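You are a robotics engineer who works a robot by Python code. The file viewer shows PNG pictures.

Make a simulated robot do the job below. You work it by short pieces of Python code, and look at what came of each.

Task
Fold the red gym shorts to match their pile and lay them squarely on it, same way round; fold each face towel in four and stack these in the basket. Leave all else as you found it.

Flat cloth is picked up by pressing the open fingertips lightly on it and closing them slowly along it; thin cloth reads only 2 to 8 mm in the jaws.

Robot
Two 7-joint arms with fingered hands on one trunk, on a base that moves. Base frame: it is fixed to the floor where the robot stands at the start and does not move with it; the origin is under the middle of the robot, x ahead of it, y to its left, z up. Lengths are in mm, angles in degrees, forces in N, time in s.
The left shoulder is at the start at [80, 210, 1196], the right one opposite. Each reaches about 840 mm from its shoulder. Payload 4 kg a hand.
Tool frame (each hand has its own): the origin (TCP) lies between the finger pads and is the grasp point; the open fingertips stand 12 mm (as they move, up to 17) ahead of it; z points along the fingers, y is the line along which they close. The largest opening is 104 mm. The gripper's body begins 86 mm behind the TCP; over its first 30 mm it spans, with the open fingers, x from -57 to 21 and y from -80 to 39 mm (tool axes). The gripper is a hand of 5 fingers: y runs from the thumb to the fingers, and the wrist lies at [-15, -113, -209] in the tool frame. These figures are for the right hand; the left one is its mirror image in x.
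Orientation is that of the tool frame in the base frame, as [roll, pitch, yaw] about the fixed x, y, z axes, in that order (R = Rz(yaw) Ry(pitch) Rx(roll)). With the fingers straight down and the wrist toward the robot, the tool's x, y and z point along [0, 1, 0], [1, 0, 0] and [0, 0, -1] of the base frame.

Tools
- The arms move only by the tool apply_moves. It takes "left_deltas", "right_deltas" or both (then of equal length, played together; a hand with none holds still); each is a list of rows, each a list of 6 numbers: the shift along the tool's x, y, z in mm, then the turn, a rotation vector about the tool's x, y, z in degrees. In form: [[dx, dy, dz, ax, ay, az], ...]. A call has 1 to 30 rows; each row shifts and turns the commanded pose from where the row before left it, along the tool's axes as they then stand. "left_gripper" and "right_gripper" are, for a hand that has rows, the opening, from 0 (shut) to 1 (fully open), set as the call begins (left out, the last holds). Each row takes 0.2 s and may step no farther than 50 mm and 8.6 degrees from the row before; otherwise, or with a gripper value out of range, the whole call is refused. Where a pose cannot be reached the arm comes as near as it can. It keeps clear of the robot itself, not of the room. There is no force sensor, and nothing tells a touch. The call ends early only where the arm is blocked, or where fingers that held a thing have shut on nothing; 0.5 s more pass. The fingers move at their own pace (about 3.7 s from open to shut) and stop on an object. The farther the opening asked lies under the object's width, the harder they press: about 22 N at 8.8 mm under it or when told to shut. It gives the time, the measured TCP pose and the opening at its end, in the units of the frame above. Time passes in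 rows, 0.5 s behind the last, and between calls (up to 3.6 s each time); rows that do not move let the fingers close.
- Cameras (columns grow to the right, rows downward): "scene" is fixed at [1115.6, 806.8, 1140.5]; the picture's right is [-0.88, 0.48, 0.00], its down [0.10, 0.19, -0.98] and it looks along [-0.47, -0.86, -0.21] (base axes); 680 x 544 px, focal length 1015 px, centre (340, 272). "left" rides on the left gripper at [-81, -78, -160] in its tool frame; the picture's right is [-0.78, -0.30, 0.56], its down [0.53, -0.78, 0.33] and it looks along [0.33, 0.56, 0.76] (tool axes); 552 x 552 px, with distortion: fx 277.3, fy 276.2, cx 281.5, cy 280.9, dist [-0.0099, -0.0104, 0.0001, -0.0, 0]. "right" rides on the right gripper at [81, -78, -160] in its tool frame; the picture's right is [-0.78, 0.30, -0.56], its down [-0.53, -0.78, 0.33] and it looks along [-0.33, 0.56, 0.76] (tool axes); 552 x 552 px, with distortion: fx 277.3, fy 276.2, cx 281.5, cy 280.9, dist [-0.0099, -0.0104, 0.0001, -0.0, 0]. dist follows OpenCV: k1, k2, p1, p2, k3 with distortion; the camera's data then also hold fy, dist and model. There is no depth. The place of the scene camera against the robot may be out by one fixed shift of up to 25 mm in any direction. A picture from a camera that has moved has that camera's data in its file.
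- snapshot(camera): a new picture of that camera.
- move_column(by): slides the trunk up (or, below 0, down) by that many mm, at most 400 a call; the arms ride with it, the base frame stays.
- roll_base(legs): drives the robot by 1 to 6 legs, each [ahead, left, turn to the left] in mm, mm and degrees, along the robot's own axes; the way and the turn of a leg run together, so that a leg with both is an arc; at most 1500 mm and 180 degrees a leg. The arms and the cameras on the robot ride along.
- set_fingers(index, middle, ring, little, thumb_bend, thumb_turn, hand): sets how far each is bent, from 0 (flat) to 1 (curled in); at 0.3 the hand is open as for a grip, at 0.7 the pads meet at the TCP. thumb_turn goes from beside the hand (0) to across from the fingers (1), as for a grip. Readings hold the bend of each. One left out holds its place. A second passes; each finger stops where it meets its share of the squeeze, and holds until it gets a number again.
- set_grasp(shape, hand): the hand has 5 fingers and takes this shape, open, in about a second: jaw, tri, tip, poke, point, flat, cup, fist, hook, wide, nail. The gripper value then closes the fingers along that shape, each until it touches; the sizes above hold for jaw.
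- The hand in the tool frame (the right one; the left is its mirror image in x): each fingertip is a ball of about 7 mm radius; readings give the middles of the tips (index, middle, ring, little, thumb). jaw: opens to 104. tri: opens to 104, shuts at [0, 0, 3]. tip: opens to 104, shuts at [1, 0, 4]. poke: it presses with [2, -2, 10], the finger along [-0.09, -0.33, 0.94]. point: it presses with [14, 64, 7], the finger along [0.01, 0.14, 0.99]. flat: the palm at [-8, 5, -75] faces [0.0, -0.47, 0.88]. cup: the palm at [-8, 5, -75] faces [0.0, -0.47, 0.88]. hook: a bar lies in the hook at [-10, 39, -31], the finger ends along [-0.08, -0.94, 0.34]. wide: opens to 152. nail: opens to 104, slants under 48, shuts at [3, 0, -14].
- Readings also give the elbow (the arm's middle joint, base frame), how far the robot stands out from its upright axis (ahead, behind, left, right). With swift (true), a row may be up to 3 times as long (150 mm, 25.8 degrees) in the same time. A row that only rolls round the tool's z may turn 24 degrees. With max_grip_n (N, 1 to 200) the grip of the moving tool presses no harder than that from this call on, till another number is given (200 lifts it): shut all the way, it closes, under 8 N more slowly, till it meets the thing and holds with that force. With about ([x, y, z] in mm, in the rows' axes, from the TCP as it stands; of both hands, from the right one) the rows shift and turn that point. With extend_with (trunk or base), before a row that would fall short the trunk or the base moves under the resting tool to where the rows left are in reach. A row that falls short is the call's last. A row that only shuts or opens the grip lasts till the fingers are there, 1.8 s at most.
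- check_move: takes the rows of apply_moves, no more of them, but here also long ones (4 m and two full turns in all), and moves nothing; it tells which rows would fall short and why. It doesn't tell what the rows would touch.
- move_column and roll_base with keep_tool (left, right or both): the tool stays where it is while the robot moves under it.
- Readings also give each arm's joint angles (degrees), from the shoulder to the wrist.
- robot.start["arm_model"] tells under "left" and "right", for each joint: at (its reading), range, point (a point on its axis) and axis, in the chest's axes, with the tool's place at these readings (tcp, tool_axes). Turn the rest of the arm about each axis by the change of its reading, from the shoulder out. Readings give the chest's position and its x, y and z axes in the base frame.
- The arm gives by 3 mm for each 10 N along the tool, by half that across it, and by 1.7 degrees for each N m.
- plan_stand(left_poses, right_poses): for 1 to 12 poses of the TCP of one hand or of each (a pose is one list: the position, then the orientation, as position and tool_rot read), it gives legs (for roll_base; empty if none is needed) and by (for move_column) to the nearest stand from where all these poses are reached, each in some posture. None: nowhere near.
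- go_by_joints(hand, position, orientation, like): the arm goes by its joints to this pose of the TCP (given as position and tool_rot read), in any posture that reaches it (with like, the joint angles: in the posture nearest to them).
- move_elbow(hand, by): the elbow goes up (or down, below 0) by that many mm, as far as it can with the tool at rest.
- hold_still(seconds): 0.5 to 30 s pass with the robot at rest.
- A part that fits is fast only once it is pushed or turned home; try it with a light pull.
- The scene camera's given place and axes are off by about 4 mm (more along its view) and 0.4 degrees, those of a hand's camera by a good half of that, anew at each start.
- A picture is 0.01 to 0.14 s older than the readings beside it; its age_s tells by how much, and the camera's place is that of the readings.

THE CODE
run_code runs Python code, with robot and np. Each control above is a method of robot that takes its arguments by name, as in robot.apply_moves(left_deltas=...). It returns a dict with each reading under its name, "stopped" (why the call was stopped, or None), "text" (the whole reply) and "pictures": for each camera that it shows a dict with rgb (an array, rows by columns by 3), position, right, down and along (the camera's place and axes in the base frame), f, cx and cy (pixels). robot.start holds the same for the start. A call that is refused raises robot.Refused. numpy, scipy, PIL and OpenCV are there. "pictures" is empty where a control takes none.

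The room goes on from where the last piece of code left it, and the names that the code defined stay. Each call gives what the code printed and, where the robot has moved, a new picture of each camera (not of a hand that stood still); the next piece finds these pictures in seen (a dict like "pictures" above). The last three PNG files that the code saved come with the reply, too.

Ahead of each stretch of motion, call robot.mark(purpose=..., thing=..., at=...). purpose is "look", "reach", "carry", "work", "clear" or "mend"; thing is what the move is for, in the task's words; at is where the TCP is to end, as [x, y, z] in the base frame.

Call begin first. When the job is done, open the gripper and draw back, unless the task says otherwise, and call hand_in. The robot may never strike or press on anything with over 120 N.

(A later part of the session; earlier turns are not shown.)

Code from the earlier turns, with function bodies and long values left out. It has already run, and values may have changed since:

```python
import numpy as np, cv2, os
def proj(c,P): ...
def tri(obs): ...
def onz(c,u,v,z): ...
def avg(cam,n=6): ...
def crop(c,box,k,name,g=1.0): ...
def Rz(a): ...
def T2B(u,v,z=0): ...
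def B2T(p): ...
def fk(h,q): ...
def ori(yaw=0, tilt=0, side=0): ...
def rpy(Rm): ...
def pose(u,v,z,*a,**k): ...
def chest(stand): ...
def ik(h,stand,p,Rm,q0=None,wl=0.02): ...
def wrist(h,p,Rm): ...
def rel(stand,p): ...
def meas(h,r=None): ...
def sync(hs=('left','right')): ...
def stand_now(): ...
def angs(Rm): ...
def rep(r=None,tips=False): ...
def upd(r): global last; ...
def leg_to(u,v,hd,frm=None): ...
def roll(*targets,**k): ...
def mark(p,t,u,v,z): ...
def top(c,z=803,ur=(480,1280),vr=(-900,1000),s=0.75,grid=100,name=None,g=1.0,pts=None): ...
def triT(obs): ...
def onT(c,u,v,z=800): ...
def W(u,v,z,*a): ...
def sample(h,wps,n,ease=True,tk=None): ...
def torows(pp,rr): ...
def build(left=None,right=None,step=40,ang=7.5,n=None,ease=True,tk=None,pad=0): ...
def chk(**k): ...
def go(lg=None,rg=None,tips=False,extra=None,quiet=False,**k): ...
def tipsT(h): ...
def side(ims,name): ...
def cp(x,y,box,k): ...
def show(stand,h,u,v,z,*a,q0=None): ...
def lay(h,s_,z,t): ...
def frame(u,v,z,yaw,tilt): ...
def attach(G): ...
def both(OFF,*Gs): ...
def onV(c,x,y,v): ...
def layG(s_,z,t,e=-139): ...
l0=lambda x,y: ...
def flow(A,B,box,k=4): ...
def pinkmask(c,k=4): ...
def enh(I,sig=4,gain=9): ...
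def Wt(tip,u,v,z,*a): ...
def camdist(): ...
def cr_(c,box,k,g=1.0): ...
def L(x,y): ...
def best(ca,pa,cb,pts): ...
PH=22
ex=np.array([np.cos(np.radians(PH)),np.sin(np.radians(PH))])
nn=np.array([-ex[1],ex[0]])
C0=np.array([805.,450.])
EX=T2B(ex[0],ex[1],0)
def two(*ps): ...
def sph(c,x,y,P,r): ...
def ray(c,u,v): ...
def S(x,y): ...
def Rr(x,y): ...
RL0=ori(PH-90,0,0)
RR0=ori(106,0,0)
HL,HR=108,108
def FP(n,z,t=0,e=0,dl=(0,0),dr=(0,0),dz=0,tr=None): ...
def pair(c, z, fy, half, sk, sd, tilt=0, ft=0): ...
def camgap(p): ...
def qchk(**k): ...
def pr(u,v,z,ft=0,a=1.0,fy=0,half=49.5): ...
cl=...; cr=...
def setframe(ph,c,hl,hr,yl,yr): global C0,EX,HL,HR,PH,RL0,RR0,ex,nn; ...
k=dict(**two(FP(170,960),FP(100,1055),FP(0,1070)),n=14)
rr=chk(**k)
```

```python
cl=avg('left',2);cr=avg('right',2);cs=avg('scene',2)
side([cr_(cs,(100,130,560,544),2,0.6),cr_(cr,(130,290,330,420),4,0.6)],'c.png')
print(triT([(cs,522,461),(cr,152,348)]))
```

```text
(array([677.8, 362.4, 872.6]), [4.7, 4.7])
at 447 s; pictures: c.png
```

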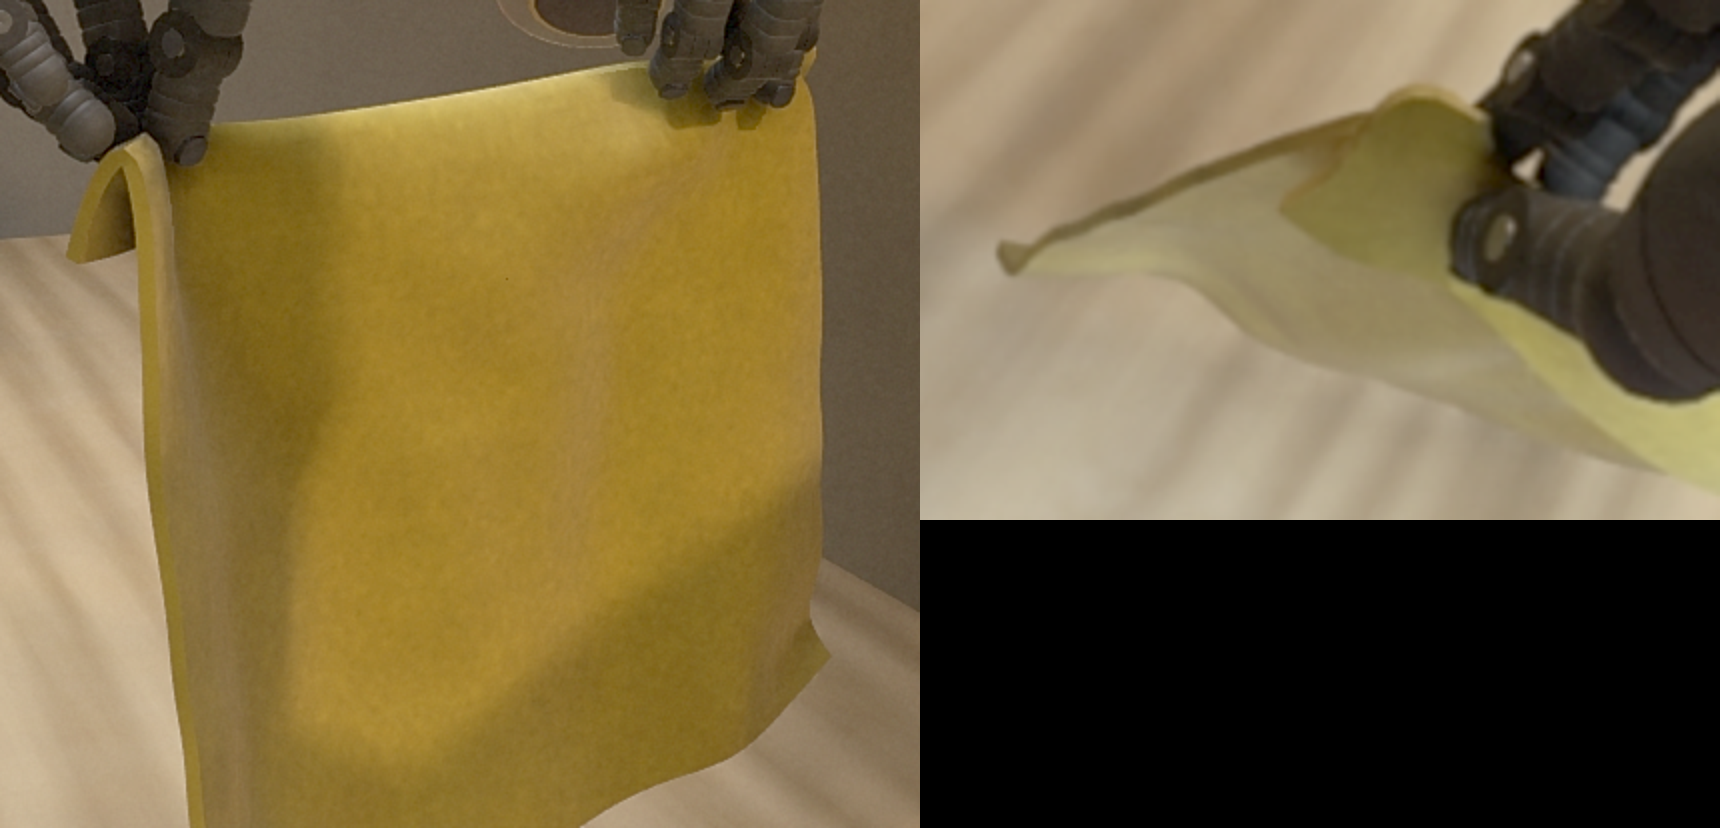

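```python
mark('work','yellow face towel, first fold',796,552,890)
k=dict(**two(FP(18,1012,0),FP(95,945,3),FP(165,890,3)),n=13)
rr=chk(**k)
if 'every row' in rr['text']:
    go(**k,tips=True)
    cl=avg('left',3);cr=avg('right',3)
    side([top(cl,805,(600,1050),(300,700),1.8,50,g=0.7),top(cr,805,(600,1050),(300,700),1.8,50,g=0.7)],'c.png')
```

```text
13 rows: every row is in reach
left fingertips at the last pose, as now bent (base frame): [[939.0, 482.0, 886.0], [951.0, 494.0, 886.0], [962.0, 507.0, 889.0], [975.0, 516.0, 901.0], [936.0, 496.0, 886.0]]
right fingertips at the last pose, as now bent (base frame): [[737.0, 476.0, 884.0], [754.0, 477.0, 885.0], [771.0, 472.0, 890.0], [786.0, 476.0, 902.0], [744.0, 459.0, 886.0]]
t 451.1 stopped None stand (np.float64(347.2), np.float64(491.8), 0.0, 1193.4)
  l [894.2 570.2 889.9] [-45.1   2.6  -1.6] dev [ 0.4  0.5 -0.1] w 0.0 q [ 33  44 -57  88  50 -73 -14] el [591. 823. 972.]
    tips [[-6.5, 5.4, 5.2], [11.8, 4.0, 4.0], [28.2, 0.2, 0.5], [42.5, 1.7, -12.1], [1.3, -7.8, 4.2]] [0.67, 0.71, 0.72, 0.72, 0.7, 1.0]
  r [699.6 534.4 889.4] [98.1 -3.  -0.3] dev [ 0.7 -0.9 -0.6] w 0.0 q [ 25  56 -81 102  73 -74 -28] el [ 645.  158. 1022.]
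    tips [[5.9, 5.3, 5.2], [-11.1, 4.4, 4.3], [-28.0, -1.5, -0.2], [-42.9, 0.9, -11.8], [1.0, -12.9, 3.2]] [0.67, 0.7, 0.72, 0.72, 0.68, 1.0]
at 451 s; pictures: scene, right, left, c.png
```

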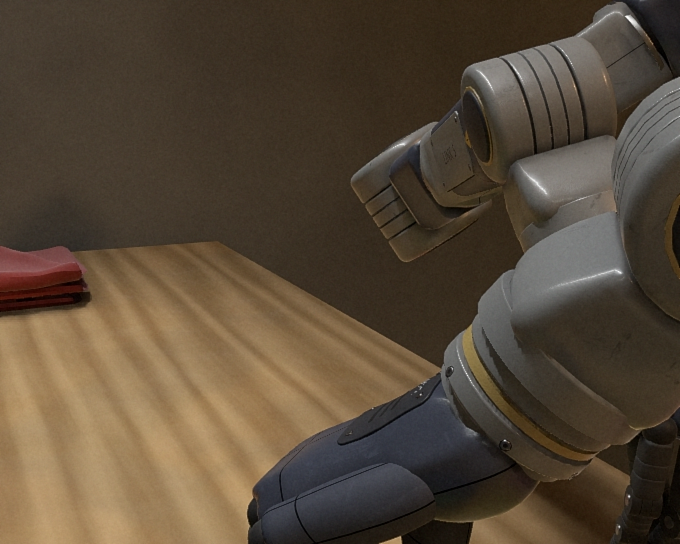

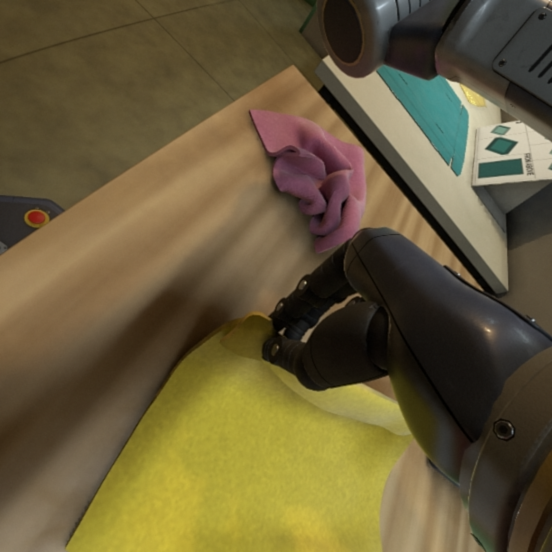

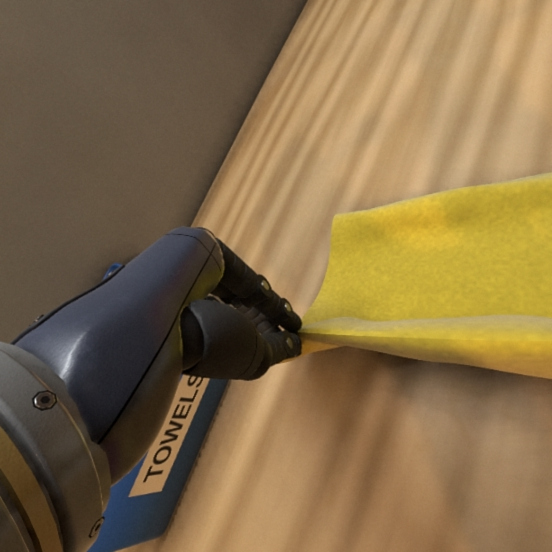

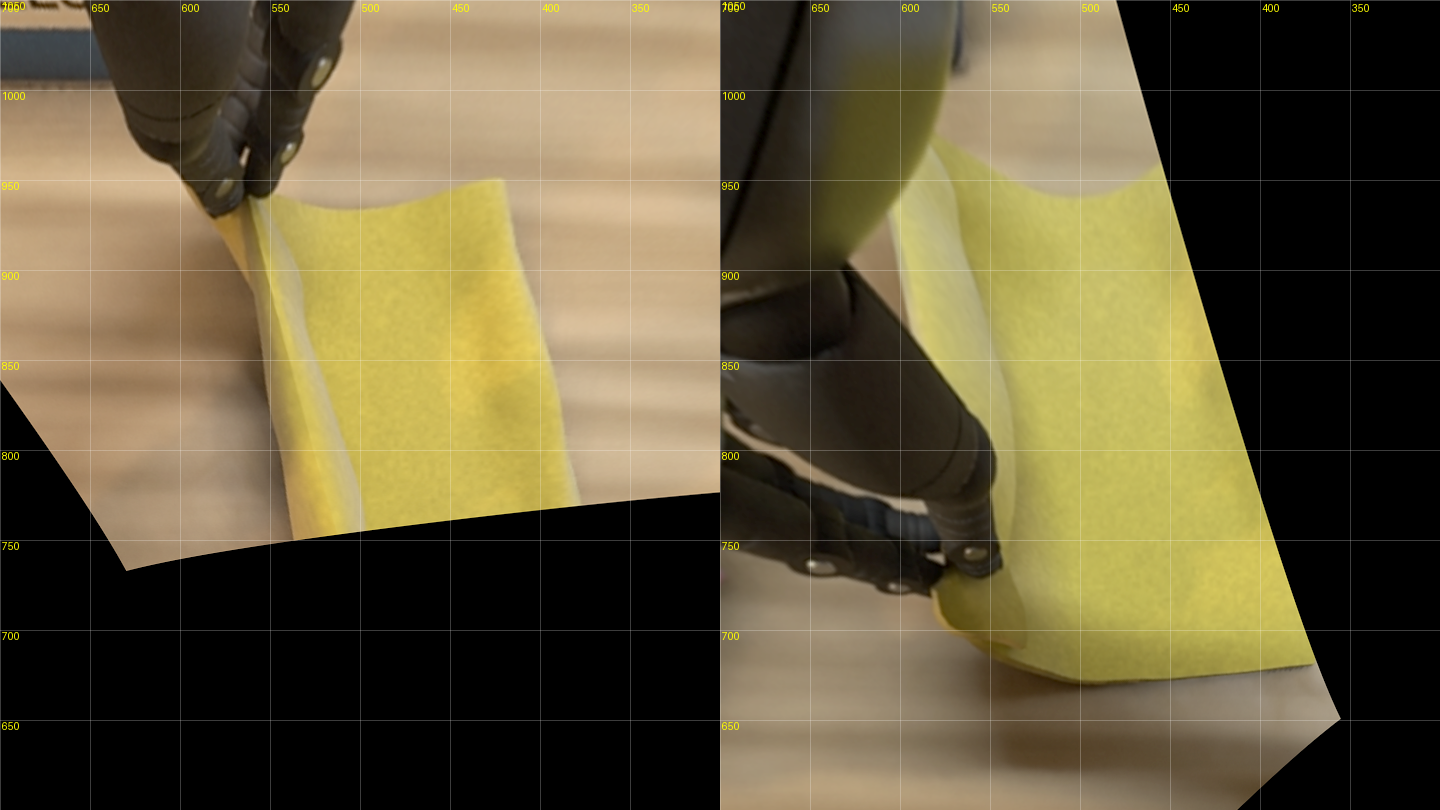

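```python
cl=avg('left',6);cr=avg('right',6)
side([cr_(cl,(290,150,552,400),4,0.9),cr_(cr,(40,290,300,552),3,0.9)],'c.png')
```

```text
at 451 s; pictures: c.png
```

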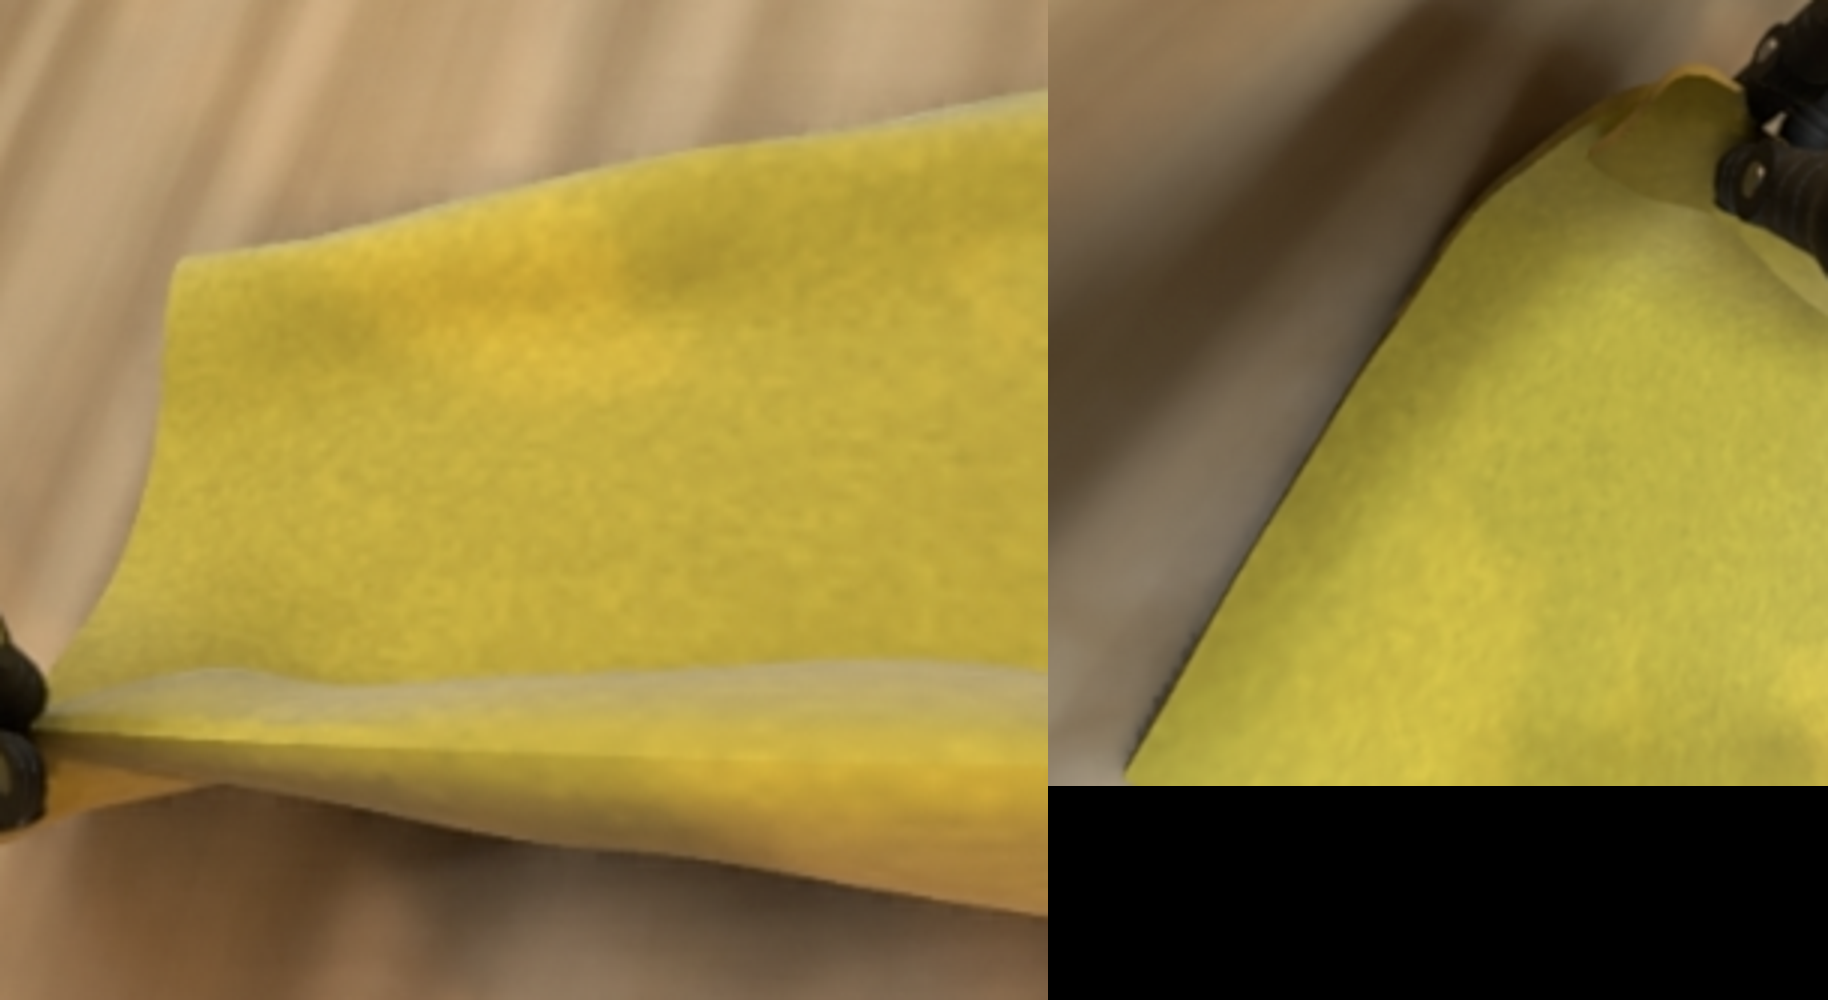

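```python
k=dict(**two(FP(125,886,-2),FP(95,868,-8)),n=5)
go(**k,quiet=True)
cl=avg('left',4);cr=avg('right',4)
side([cr_(cl,(260,180,552,450),3,0.9),cr_(cr,(40,260,340,552),3,0.9)],'c.png')
```

```text
at 453 s; pictures: scene, right, left, c.png
```

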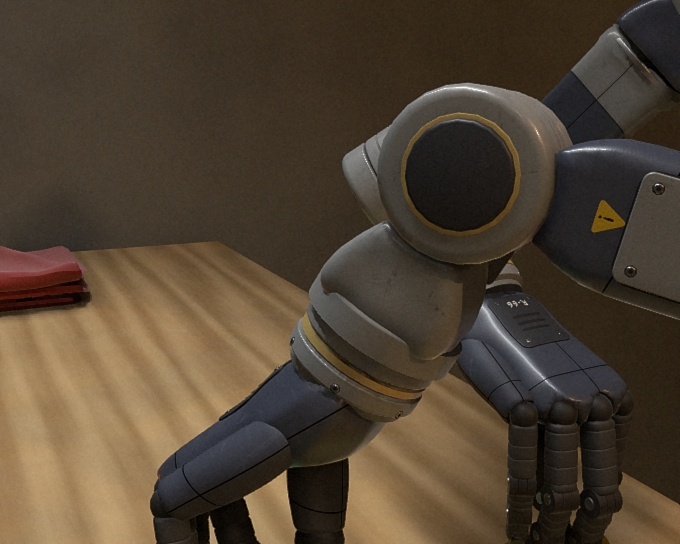

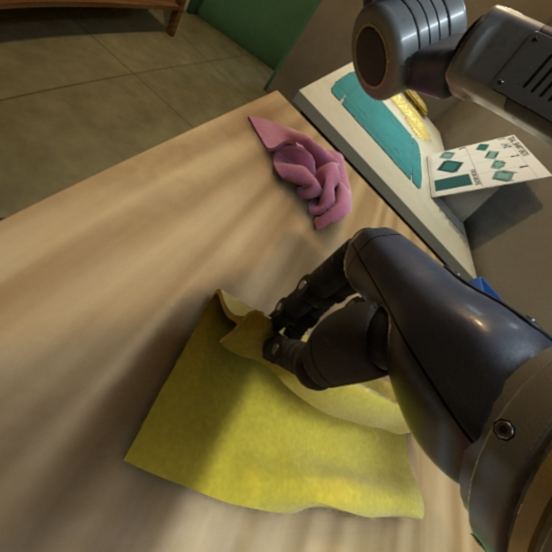

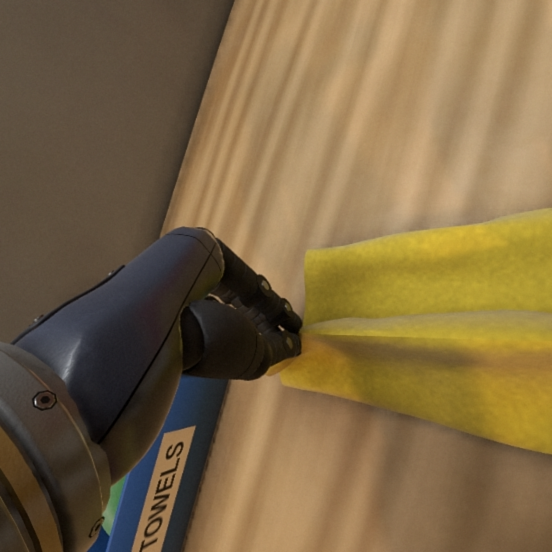

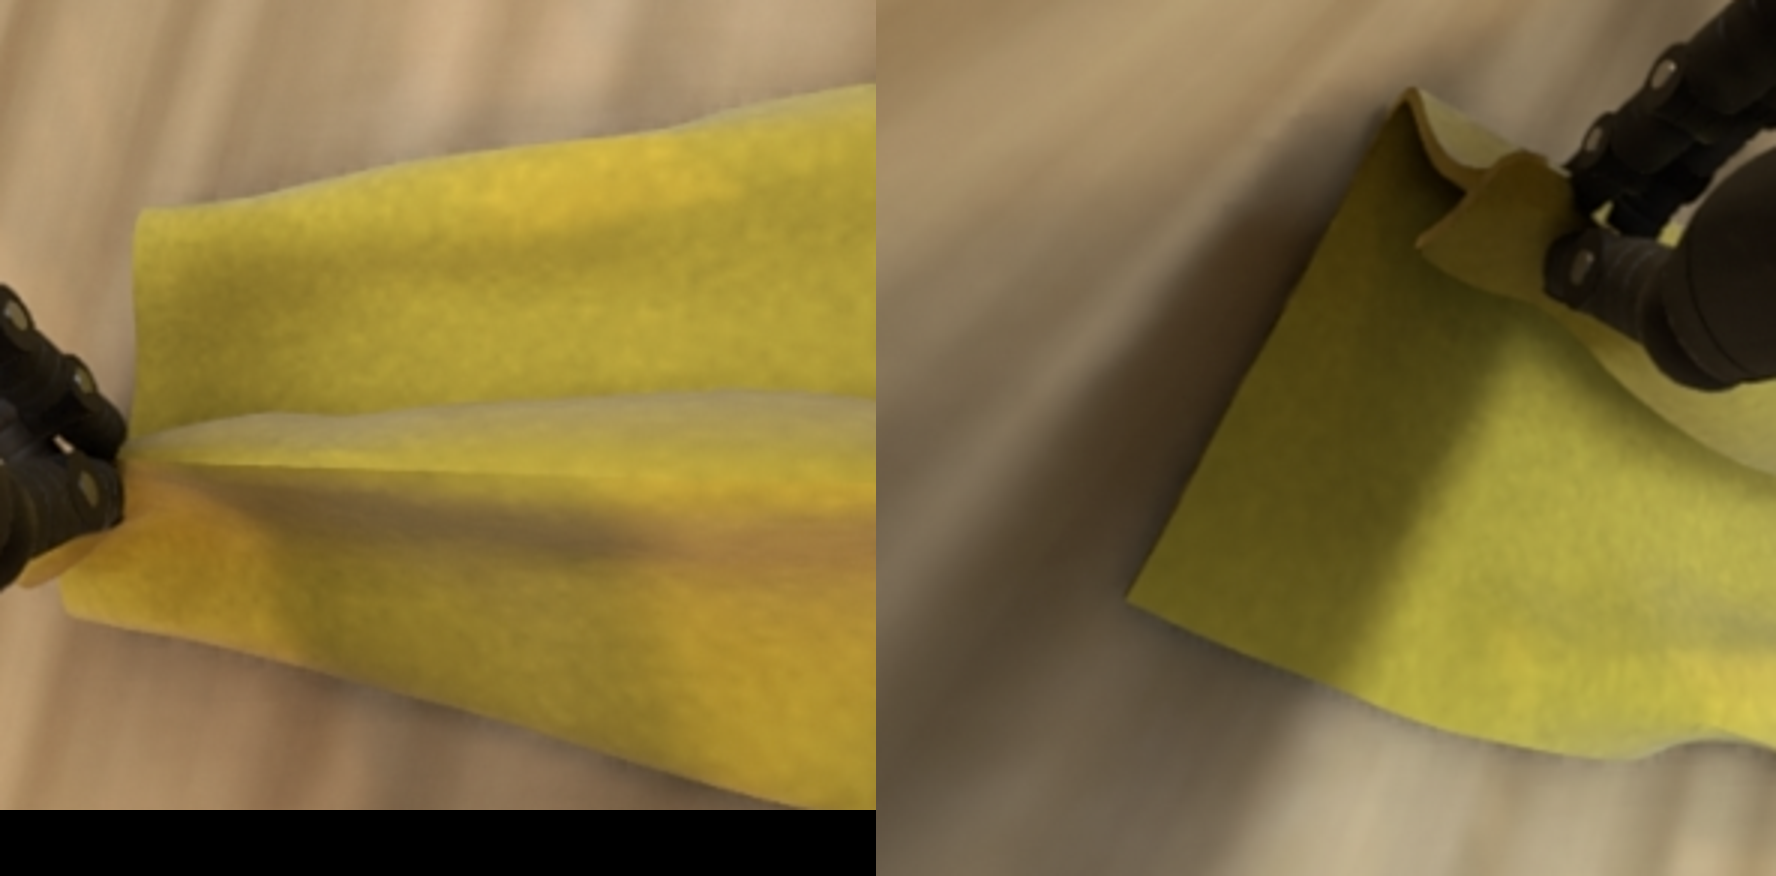

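```python
print(triT([(cl,305.5,250),(cr,423,518)]),onT(cr,124,460,804))
side([cr_(cr,(110,410,440,540),5,1.0)],'c.png')
side([top(cl,805,(620,1020),(320,620),2.4,20,g=0.9),top(cr,805,(620,1020),(320,620),2.4,20,g=0.9)],'d.png')
```

```text
(array([938. , 431.8, 825.7]), [1.1, 1.1]) [682.7 370.3 804. ]
at 453 s; pictures: c.png, d.png
```

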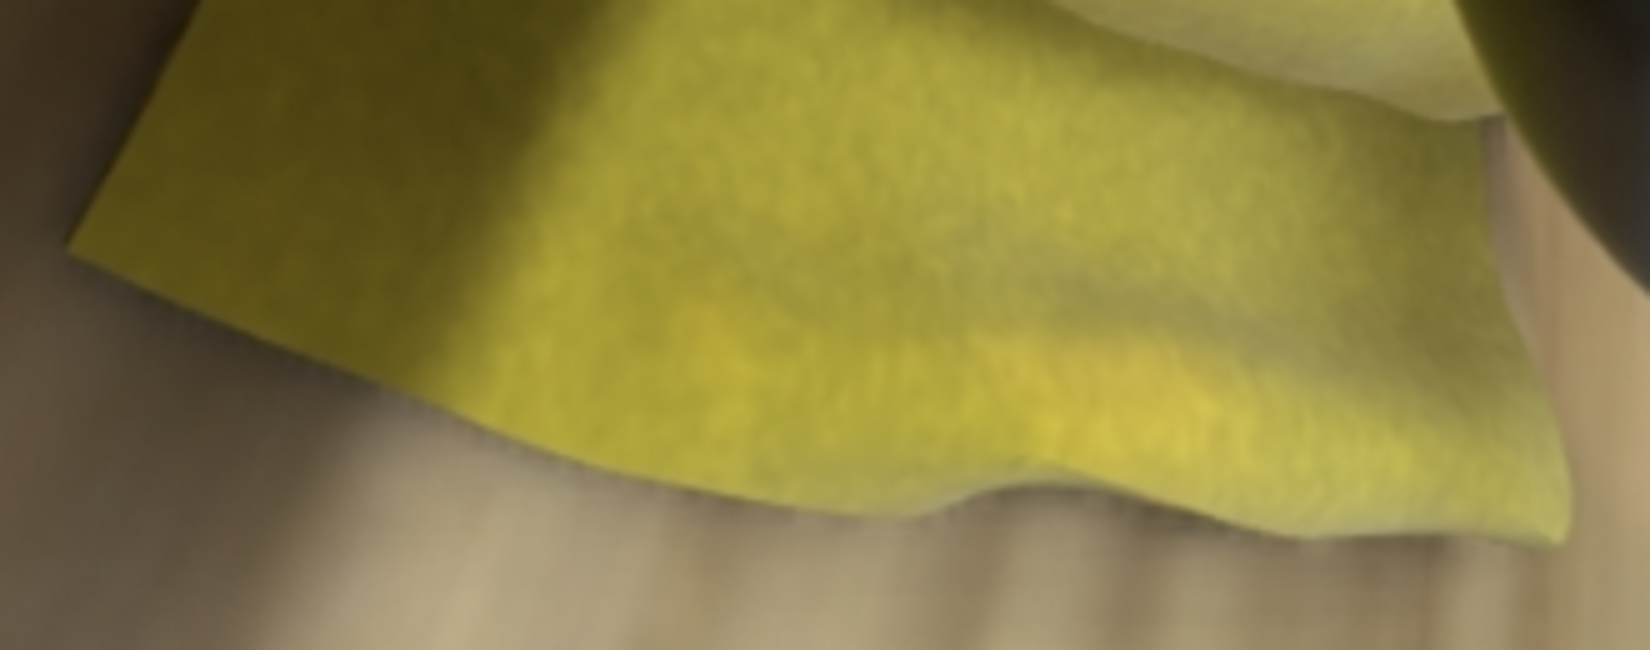

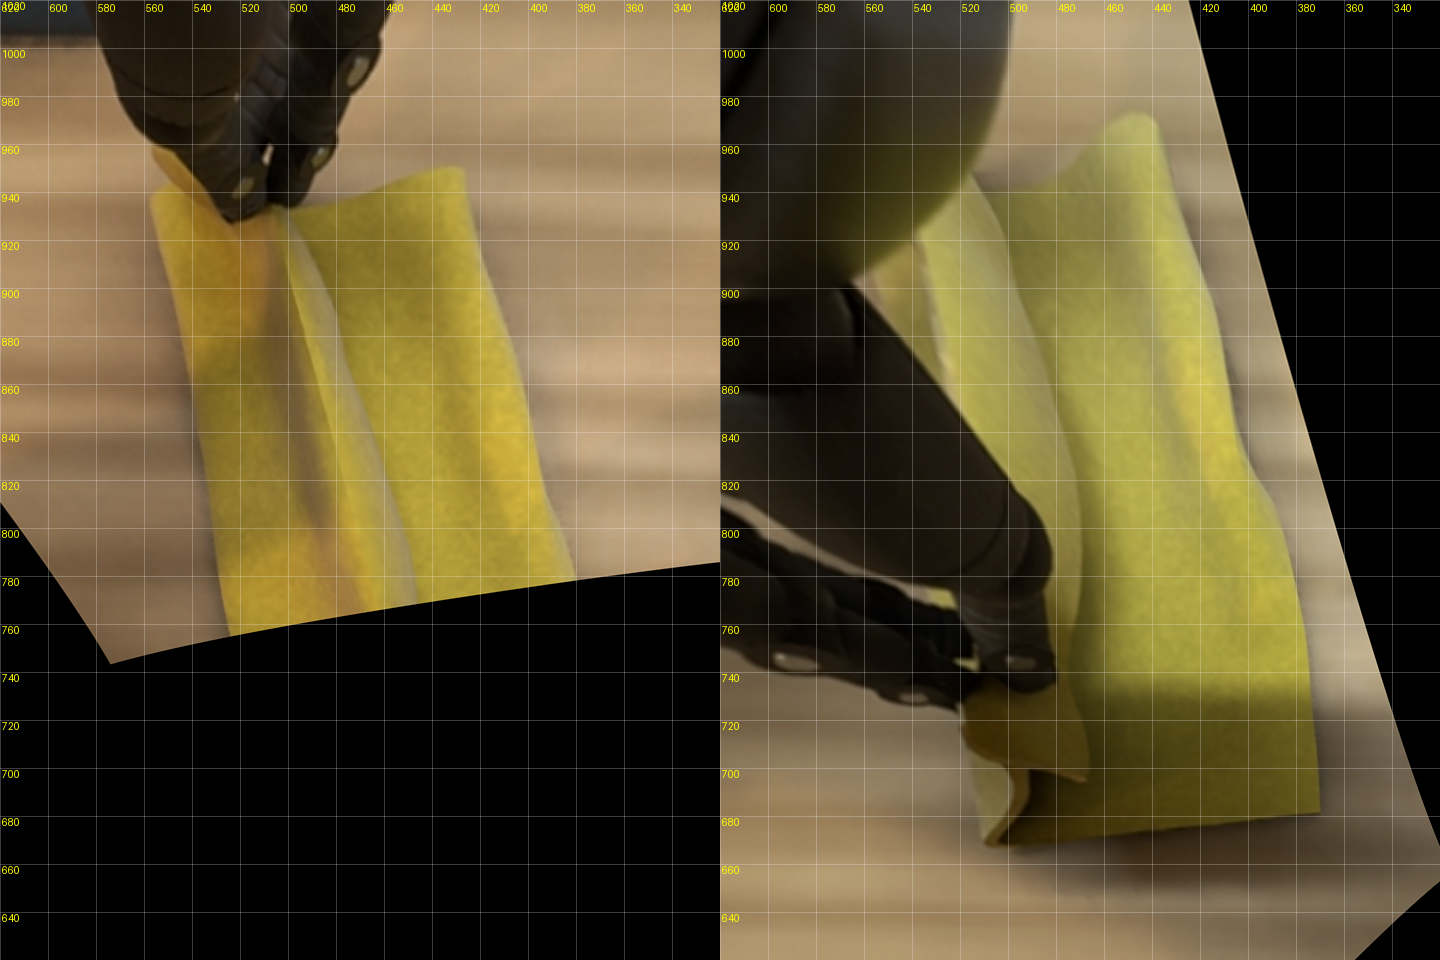

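```python
mark('mend','yellow face towel, tucked edge',828,370,1045)
go(**two(FP(90,925,0),FP(30,1005,0,dz=-8),FP(-25,1052,0,dz=-15)),n=9,quiet=True)
cl=avg('left',1);cr=avg('right',1);cs=avg('scene',1)
```

```text
at 458 s; pictures: scene, right, left
```

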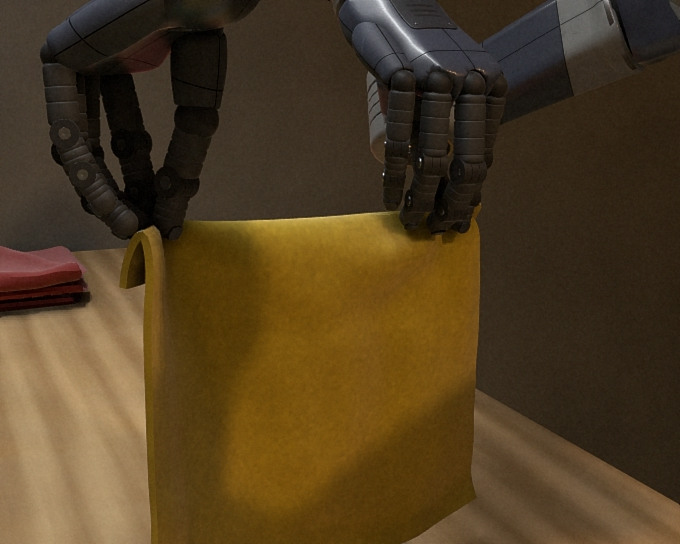

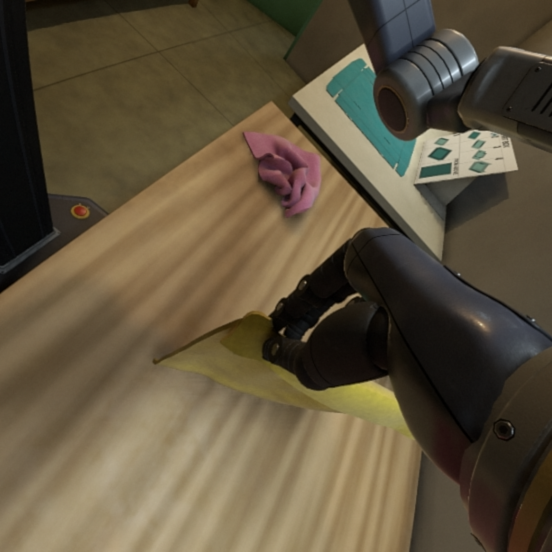

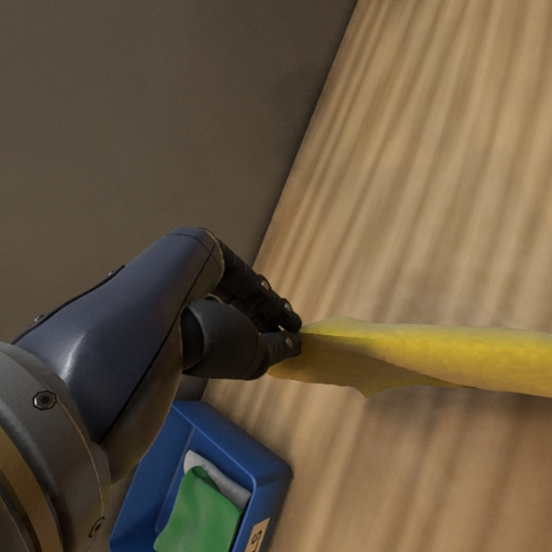

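```python
cl=avg('left',3);cr=avg('right',3);cs=avg('scene',3)
side([cr_(cl,(250,290,552,440),3,0.7),cr_(cr,(130,290,430,440),3,0.7)],'c.png')
def EN(p): d=np.array(p[:2])-C0;return np.array([d@ex,d@nn,p[2]]).round(1)
for z in (810,820,830,840,850): print(z,EN(onT(cl,367,398,z)),EN(onT(cl,355,387,z+20)),EN(onT(cr,154,362,z)))
print(EN(triT([(cs,475,498),(cr,154,362)])[0]))
```

```text
810 [114.1  21.4 810. ] [125.1  10.2 830. ] [-133.8  -36.6  810. ]
820 [110.9  20.7 820. ] [121.5   9.7 840. ] [-135.   -38.2  820. ]
830 [107.7  20.  830. ] [118.    9.3 850. ] [-136.2  -39.9  830. ]
840 [104.6  19.2 840. ] [114.4   8.9 860. ] [-137.5  -41.5  840. ]
850 [101.5  18.6 850. ] [110.8   8.4 870. ] [-138.7  -43.2  850. ]
[-140.5  -37.4  834.7]
at 458 s; pictures: c.png
```

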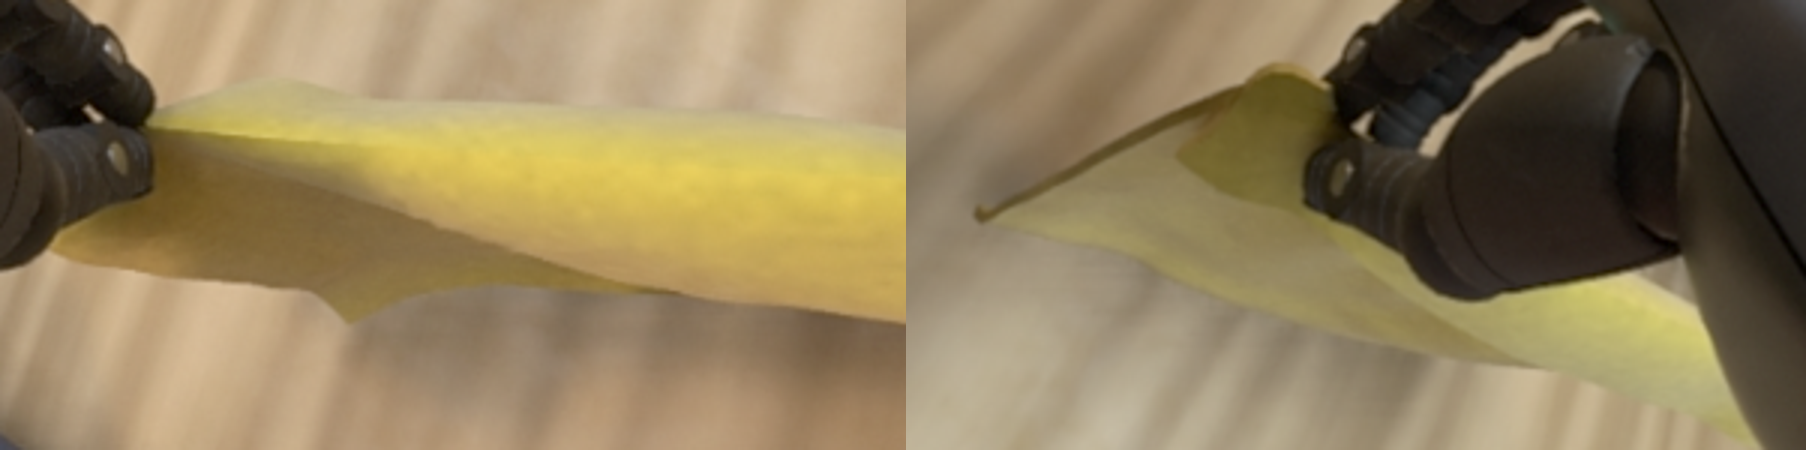

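```python
RL0=ori(-85,0,0)
mark('work','yellow face towel, first fold',795,565,915)
k=dict(**two(FP(-15,1057,0,dz=-44),FP(35,1039,3,dz=-44),FP(82,1006,5,dz=-42),FP(132,960,5,dz=-35),FP(178,917,3,dz=-28)),n=18,tk=[0,.3,.46,.63,.82,1])
rr=chk(**k)
if 'every row' in rr['text']:
    go(**k,quiet=True)
    cl=avg('left',3);cr=avg('right',3)
    side([top(cl,805,(620,1020),(320,660),2.2,20,g=0.9),top(cr,805,(620,1020),(320,660),2.2,20,g=0.9)],'c.png')
```

```text
20 rows: every row is in reach
left fingertips at the last pose, as now bent (base frame): [[933.0, 497.0, 912.0], [950.0, 498.0, 913.0], [967.0, 502.0, 917.0], [982.0, 501.0, 929.0], [940.0, 510.0, 913.0]]
right fingertips at the last pose, as now bent (base frame): [[736.0, 491.0, 883.0], [753.0, 491.0, 884.0], [770.0, 486.0, 889.0], [785.0, 489.0, 900.0], [743.0, 473.0, 885.0]]
at 463 s; pictures: scene, right, left, c.png
```

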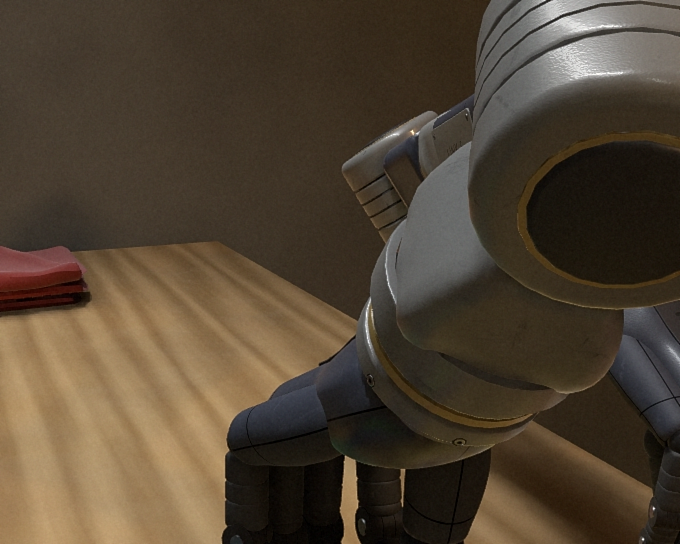

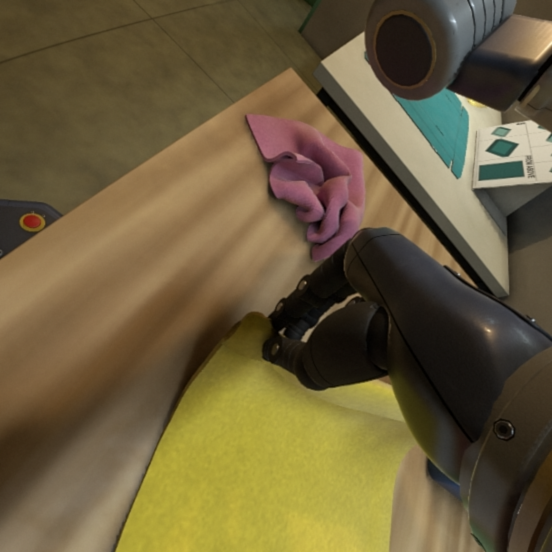

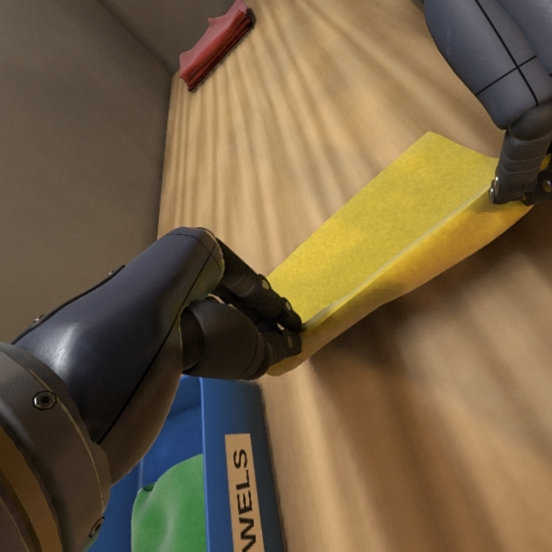

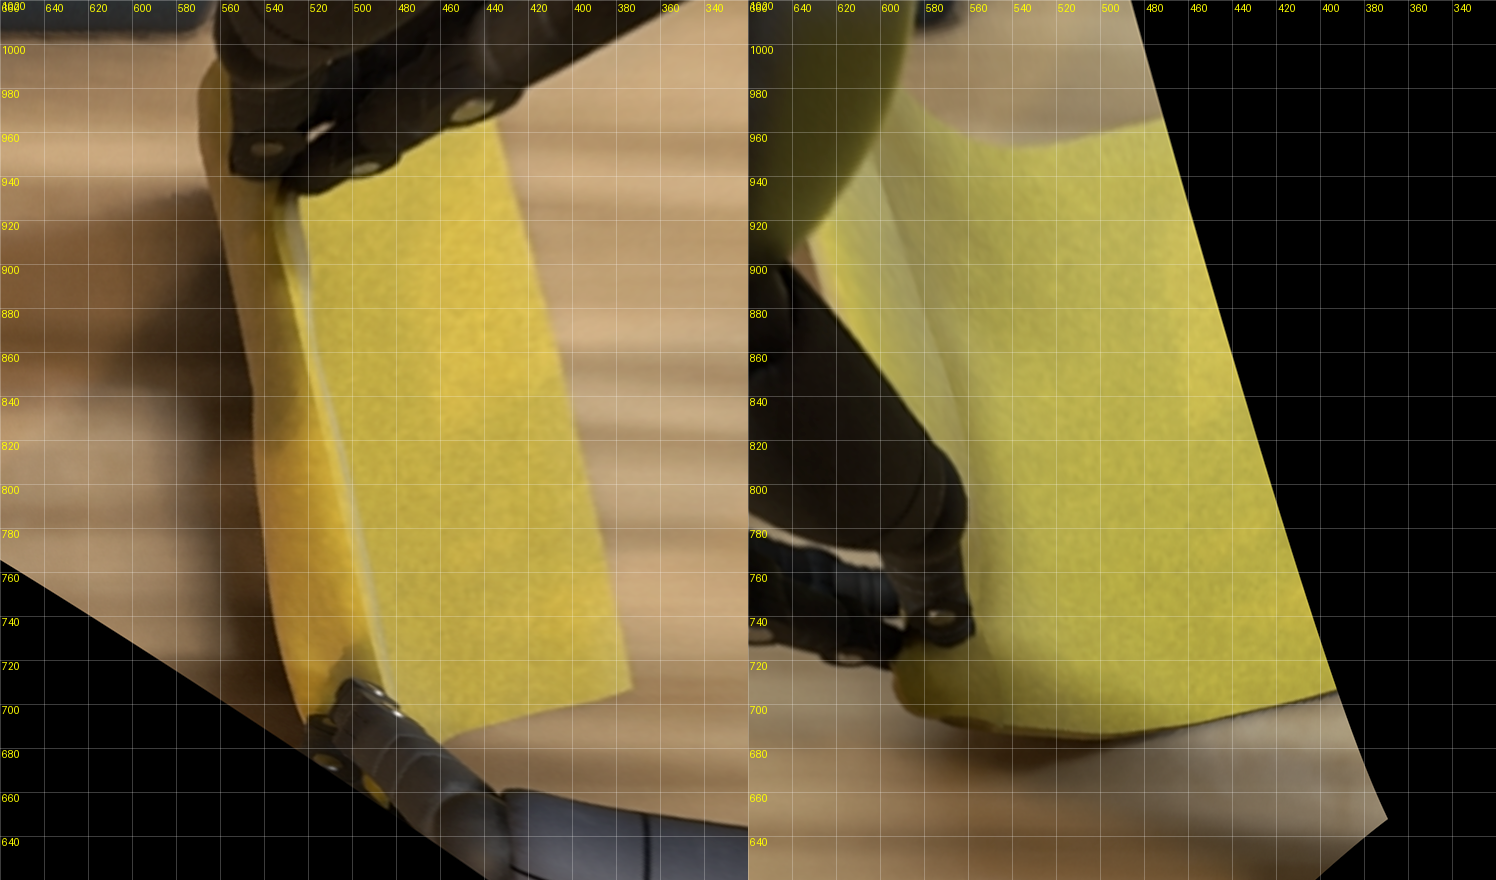

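```python
mark('work','yellow face towel, first fold',822,478,846)
k=dict(**two(FP(142,903,4,e=6,dz=-22),FP(106,872,8,e=11,dz=-6,dl=(0,-5),dr=(0,5)),FP(87,843,12,e=13,dz=7,dl=(-1,-10),dr=(1,10))),n=8)
rr=qchk(**k)
if 'every row' in rr['text']:
    go(**k,tips=True)
    cl=avg('left',3);cr=avg('right',3)
    side([top(cl,808,(620,1020),(320,660),2.2,20,g=0.9),top(cr,808,(620,1020),(320,660),2.2,20,g=0.9)],'c.png')
```

```text
t 465.0 stopped None stand (np.float64(347.2), np.float64(491.8), 0.0, 1193.6)
  l [920.9 485.1 843.2] [-85.3  12.    1.3] dev [0.  0.  0.2] w 0.0 q [ 12  50 -42  54  76 -73 -70] el [641. 756. 988.]
    tips [[-6.6, 4.8, 4.5], [11.8, 4.0, 4.0], [28.2, 0.2, 0.5], [42.5, 1.7, -12.1], [0.1, -6.9, 4.6]] [0.66, 0.71, 0.72, 0.72, 0.7, 1.0]
  r [724.8 470.9 849.6] [ 98.  -12.   -0.4] dev [ 0.4  0.1 -0.4] w 0.0 q [ 31  58 -88  99  72 -75 -34] el [ 637.  129. 1036.]
    tips [[6.2, 4.6, 4.4], [-11.2, 3.9, 4.6], [-27.5, -1.5, 0.3], [-42.9, 0.9, -11.8], [0.3, -13.1, 3.7]] [0.68, 0.71, 0.72, 0.72, 0.68, 1.0]
at 465 s; pictures: scene, right, left, c.png
```

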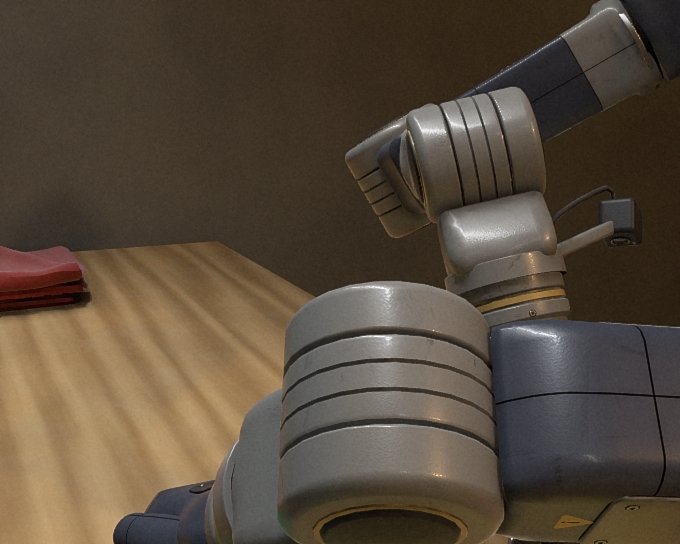

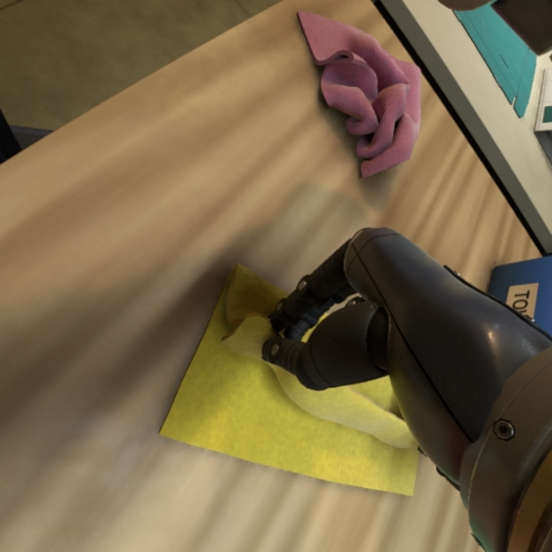

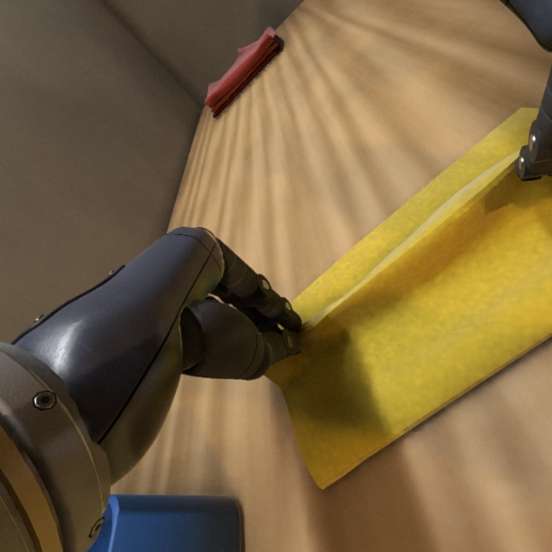

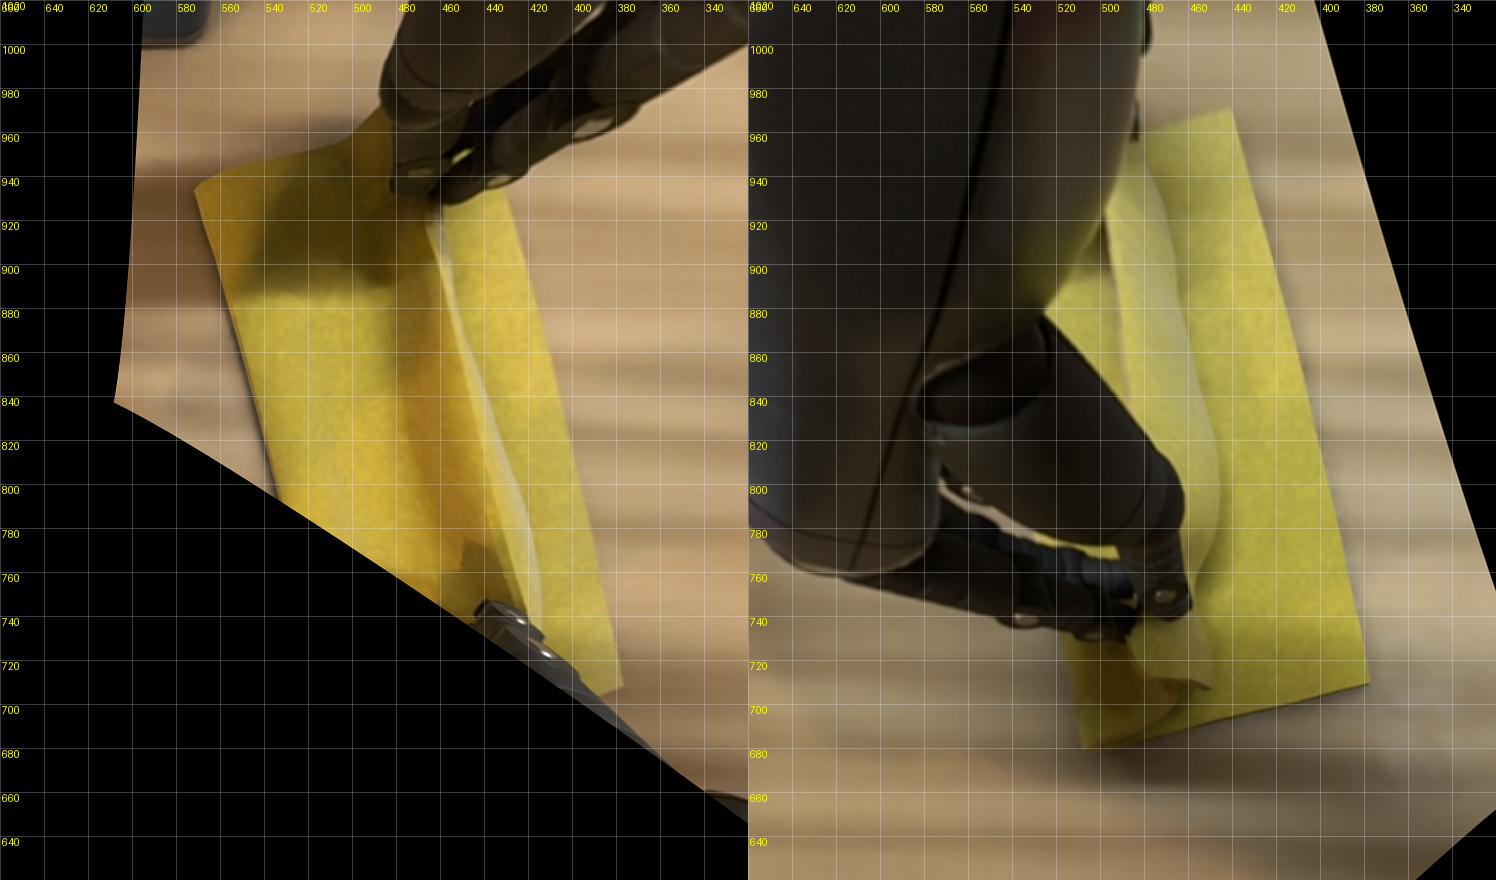

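```python
mark('clear','yellow face towel',826,465,900)
fin=dict(e=13,dz=7,dl=(-1,-10),dr=(1,10))
go(**two(FP(86,846,12,**fin)),n=2,pad=3,lg=0.4,rg=0.4,quiet=True)
go(**two(FP(80,900,3,e=13)),n=4,quiet=True)
cl=avg('left',3);cr=avg('right',3)
side([top(cl,808,(620,1020),(320,660),2.2,20,g=0.9),top(cr,808,(620,1020),(320,660),2.2,20,g=0.9)],'c.png')
```

```text
at 468 s; pictures: scene, right, left, c.png
```

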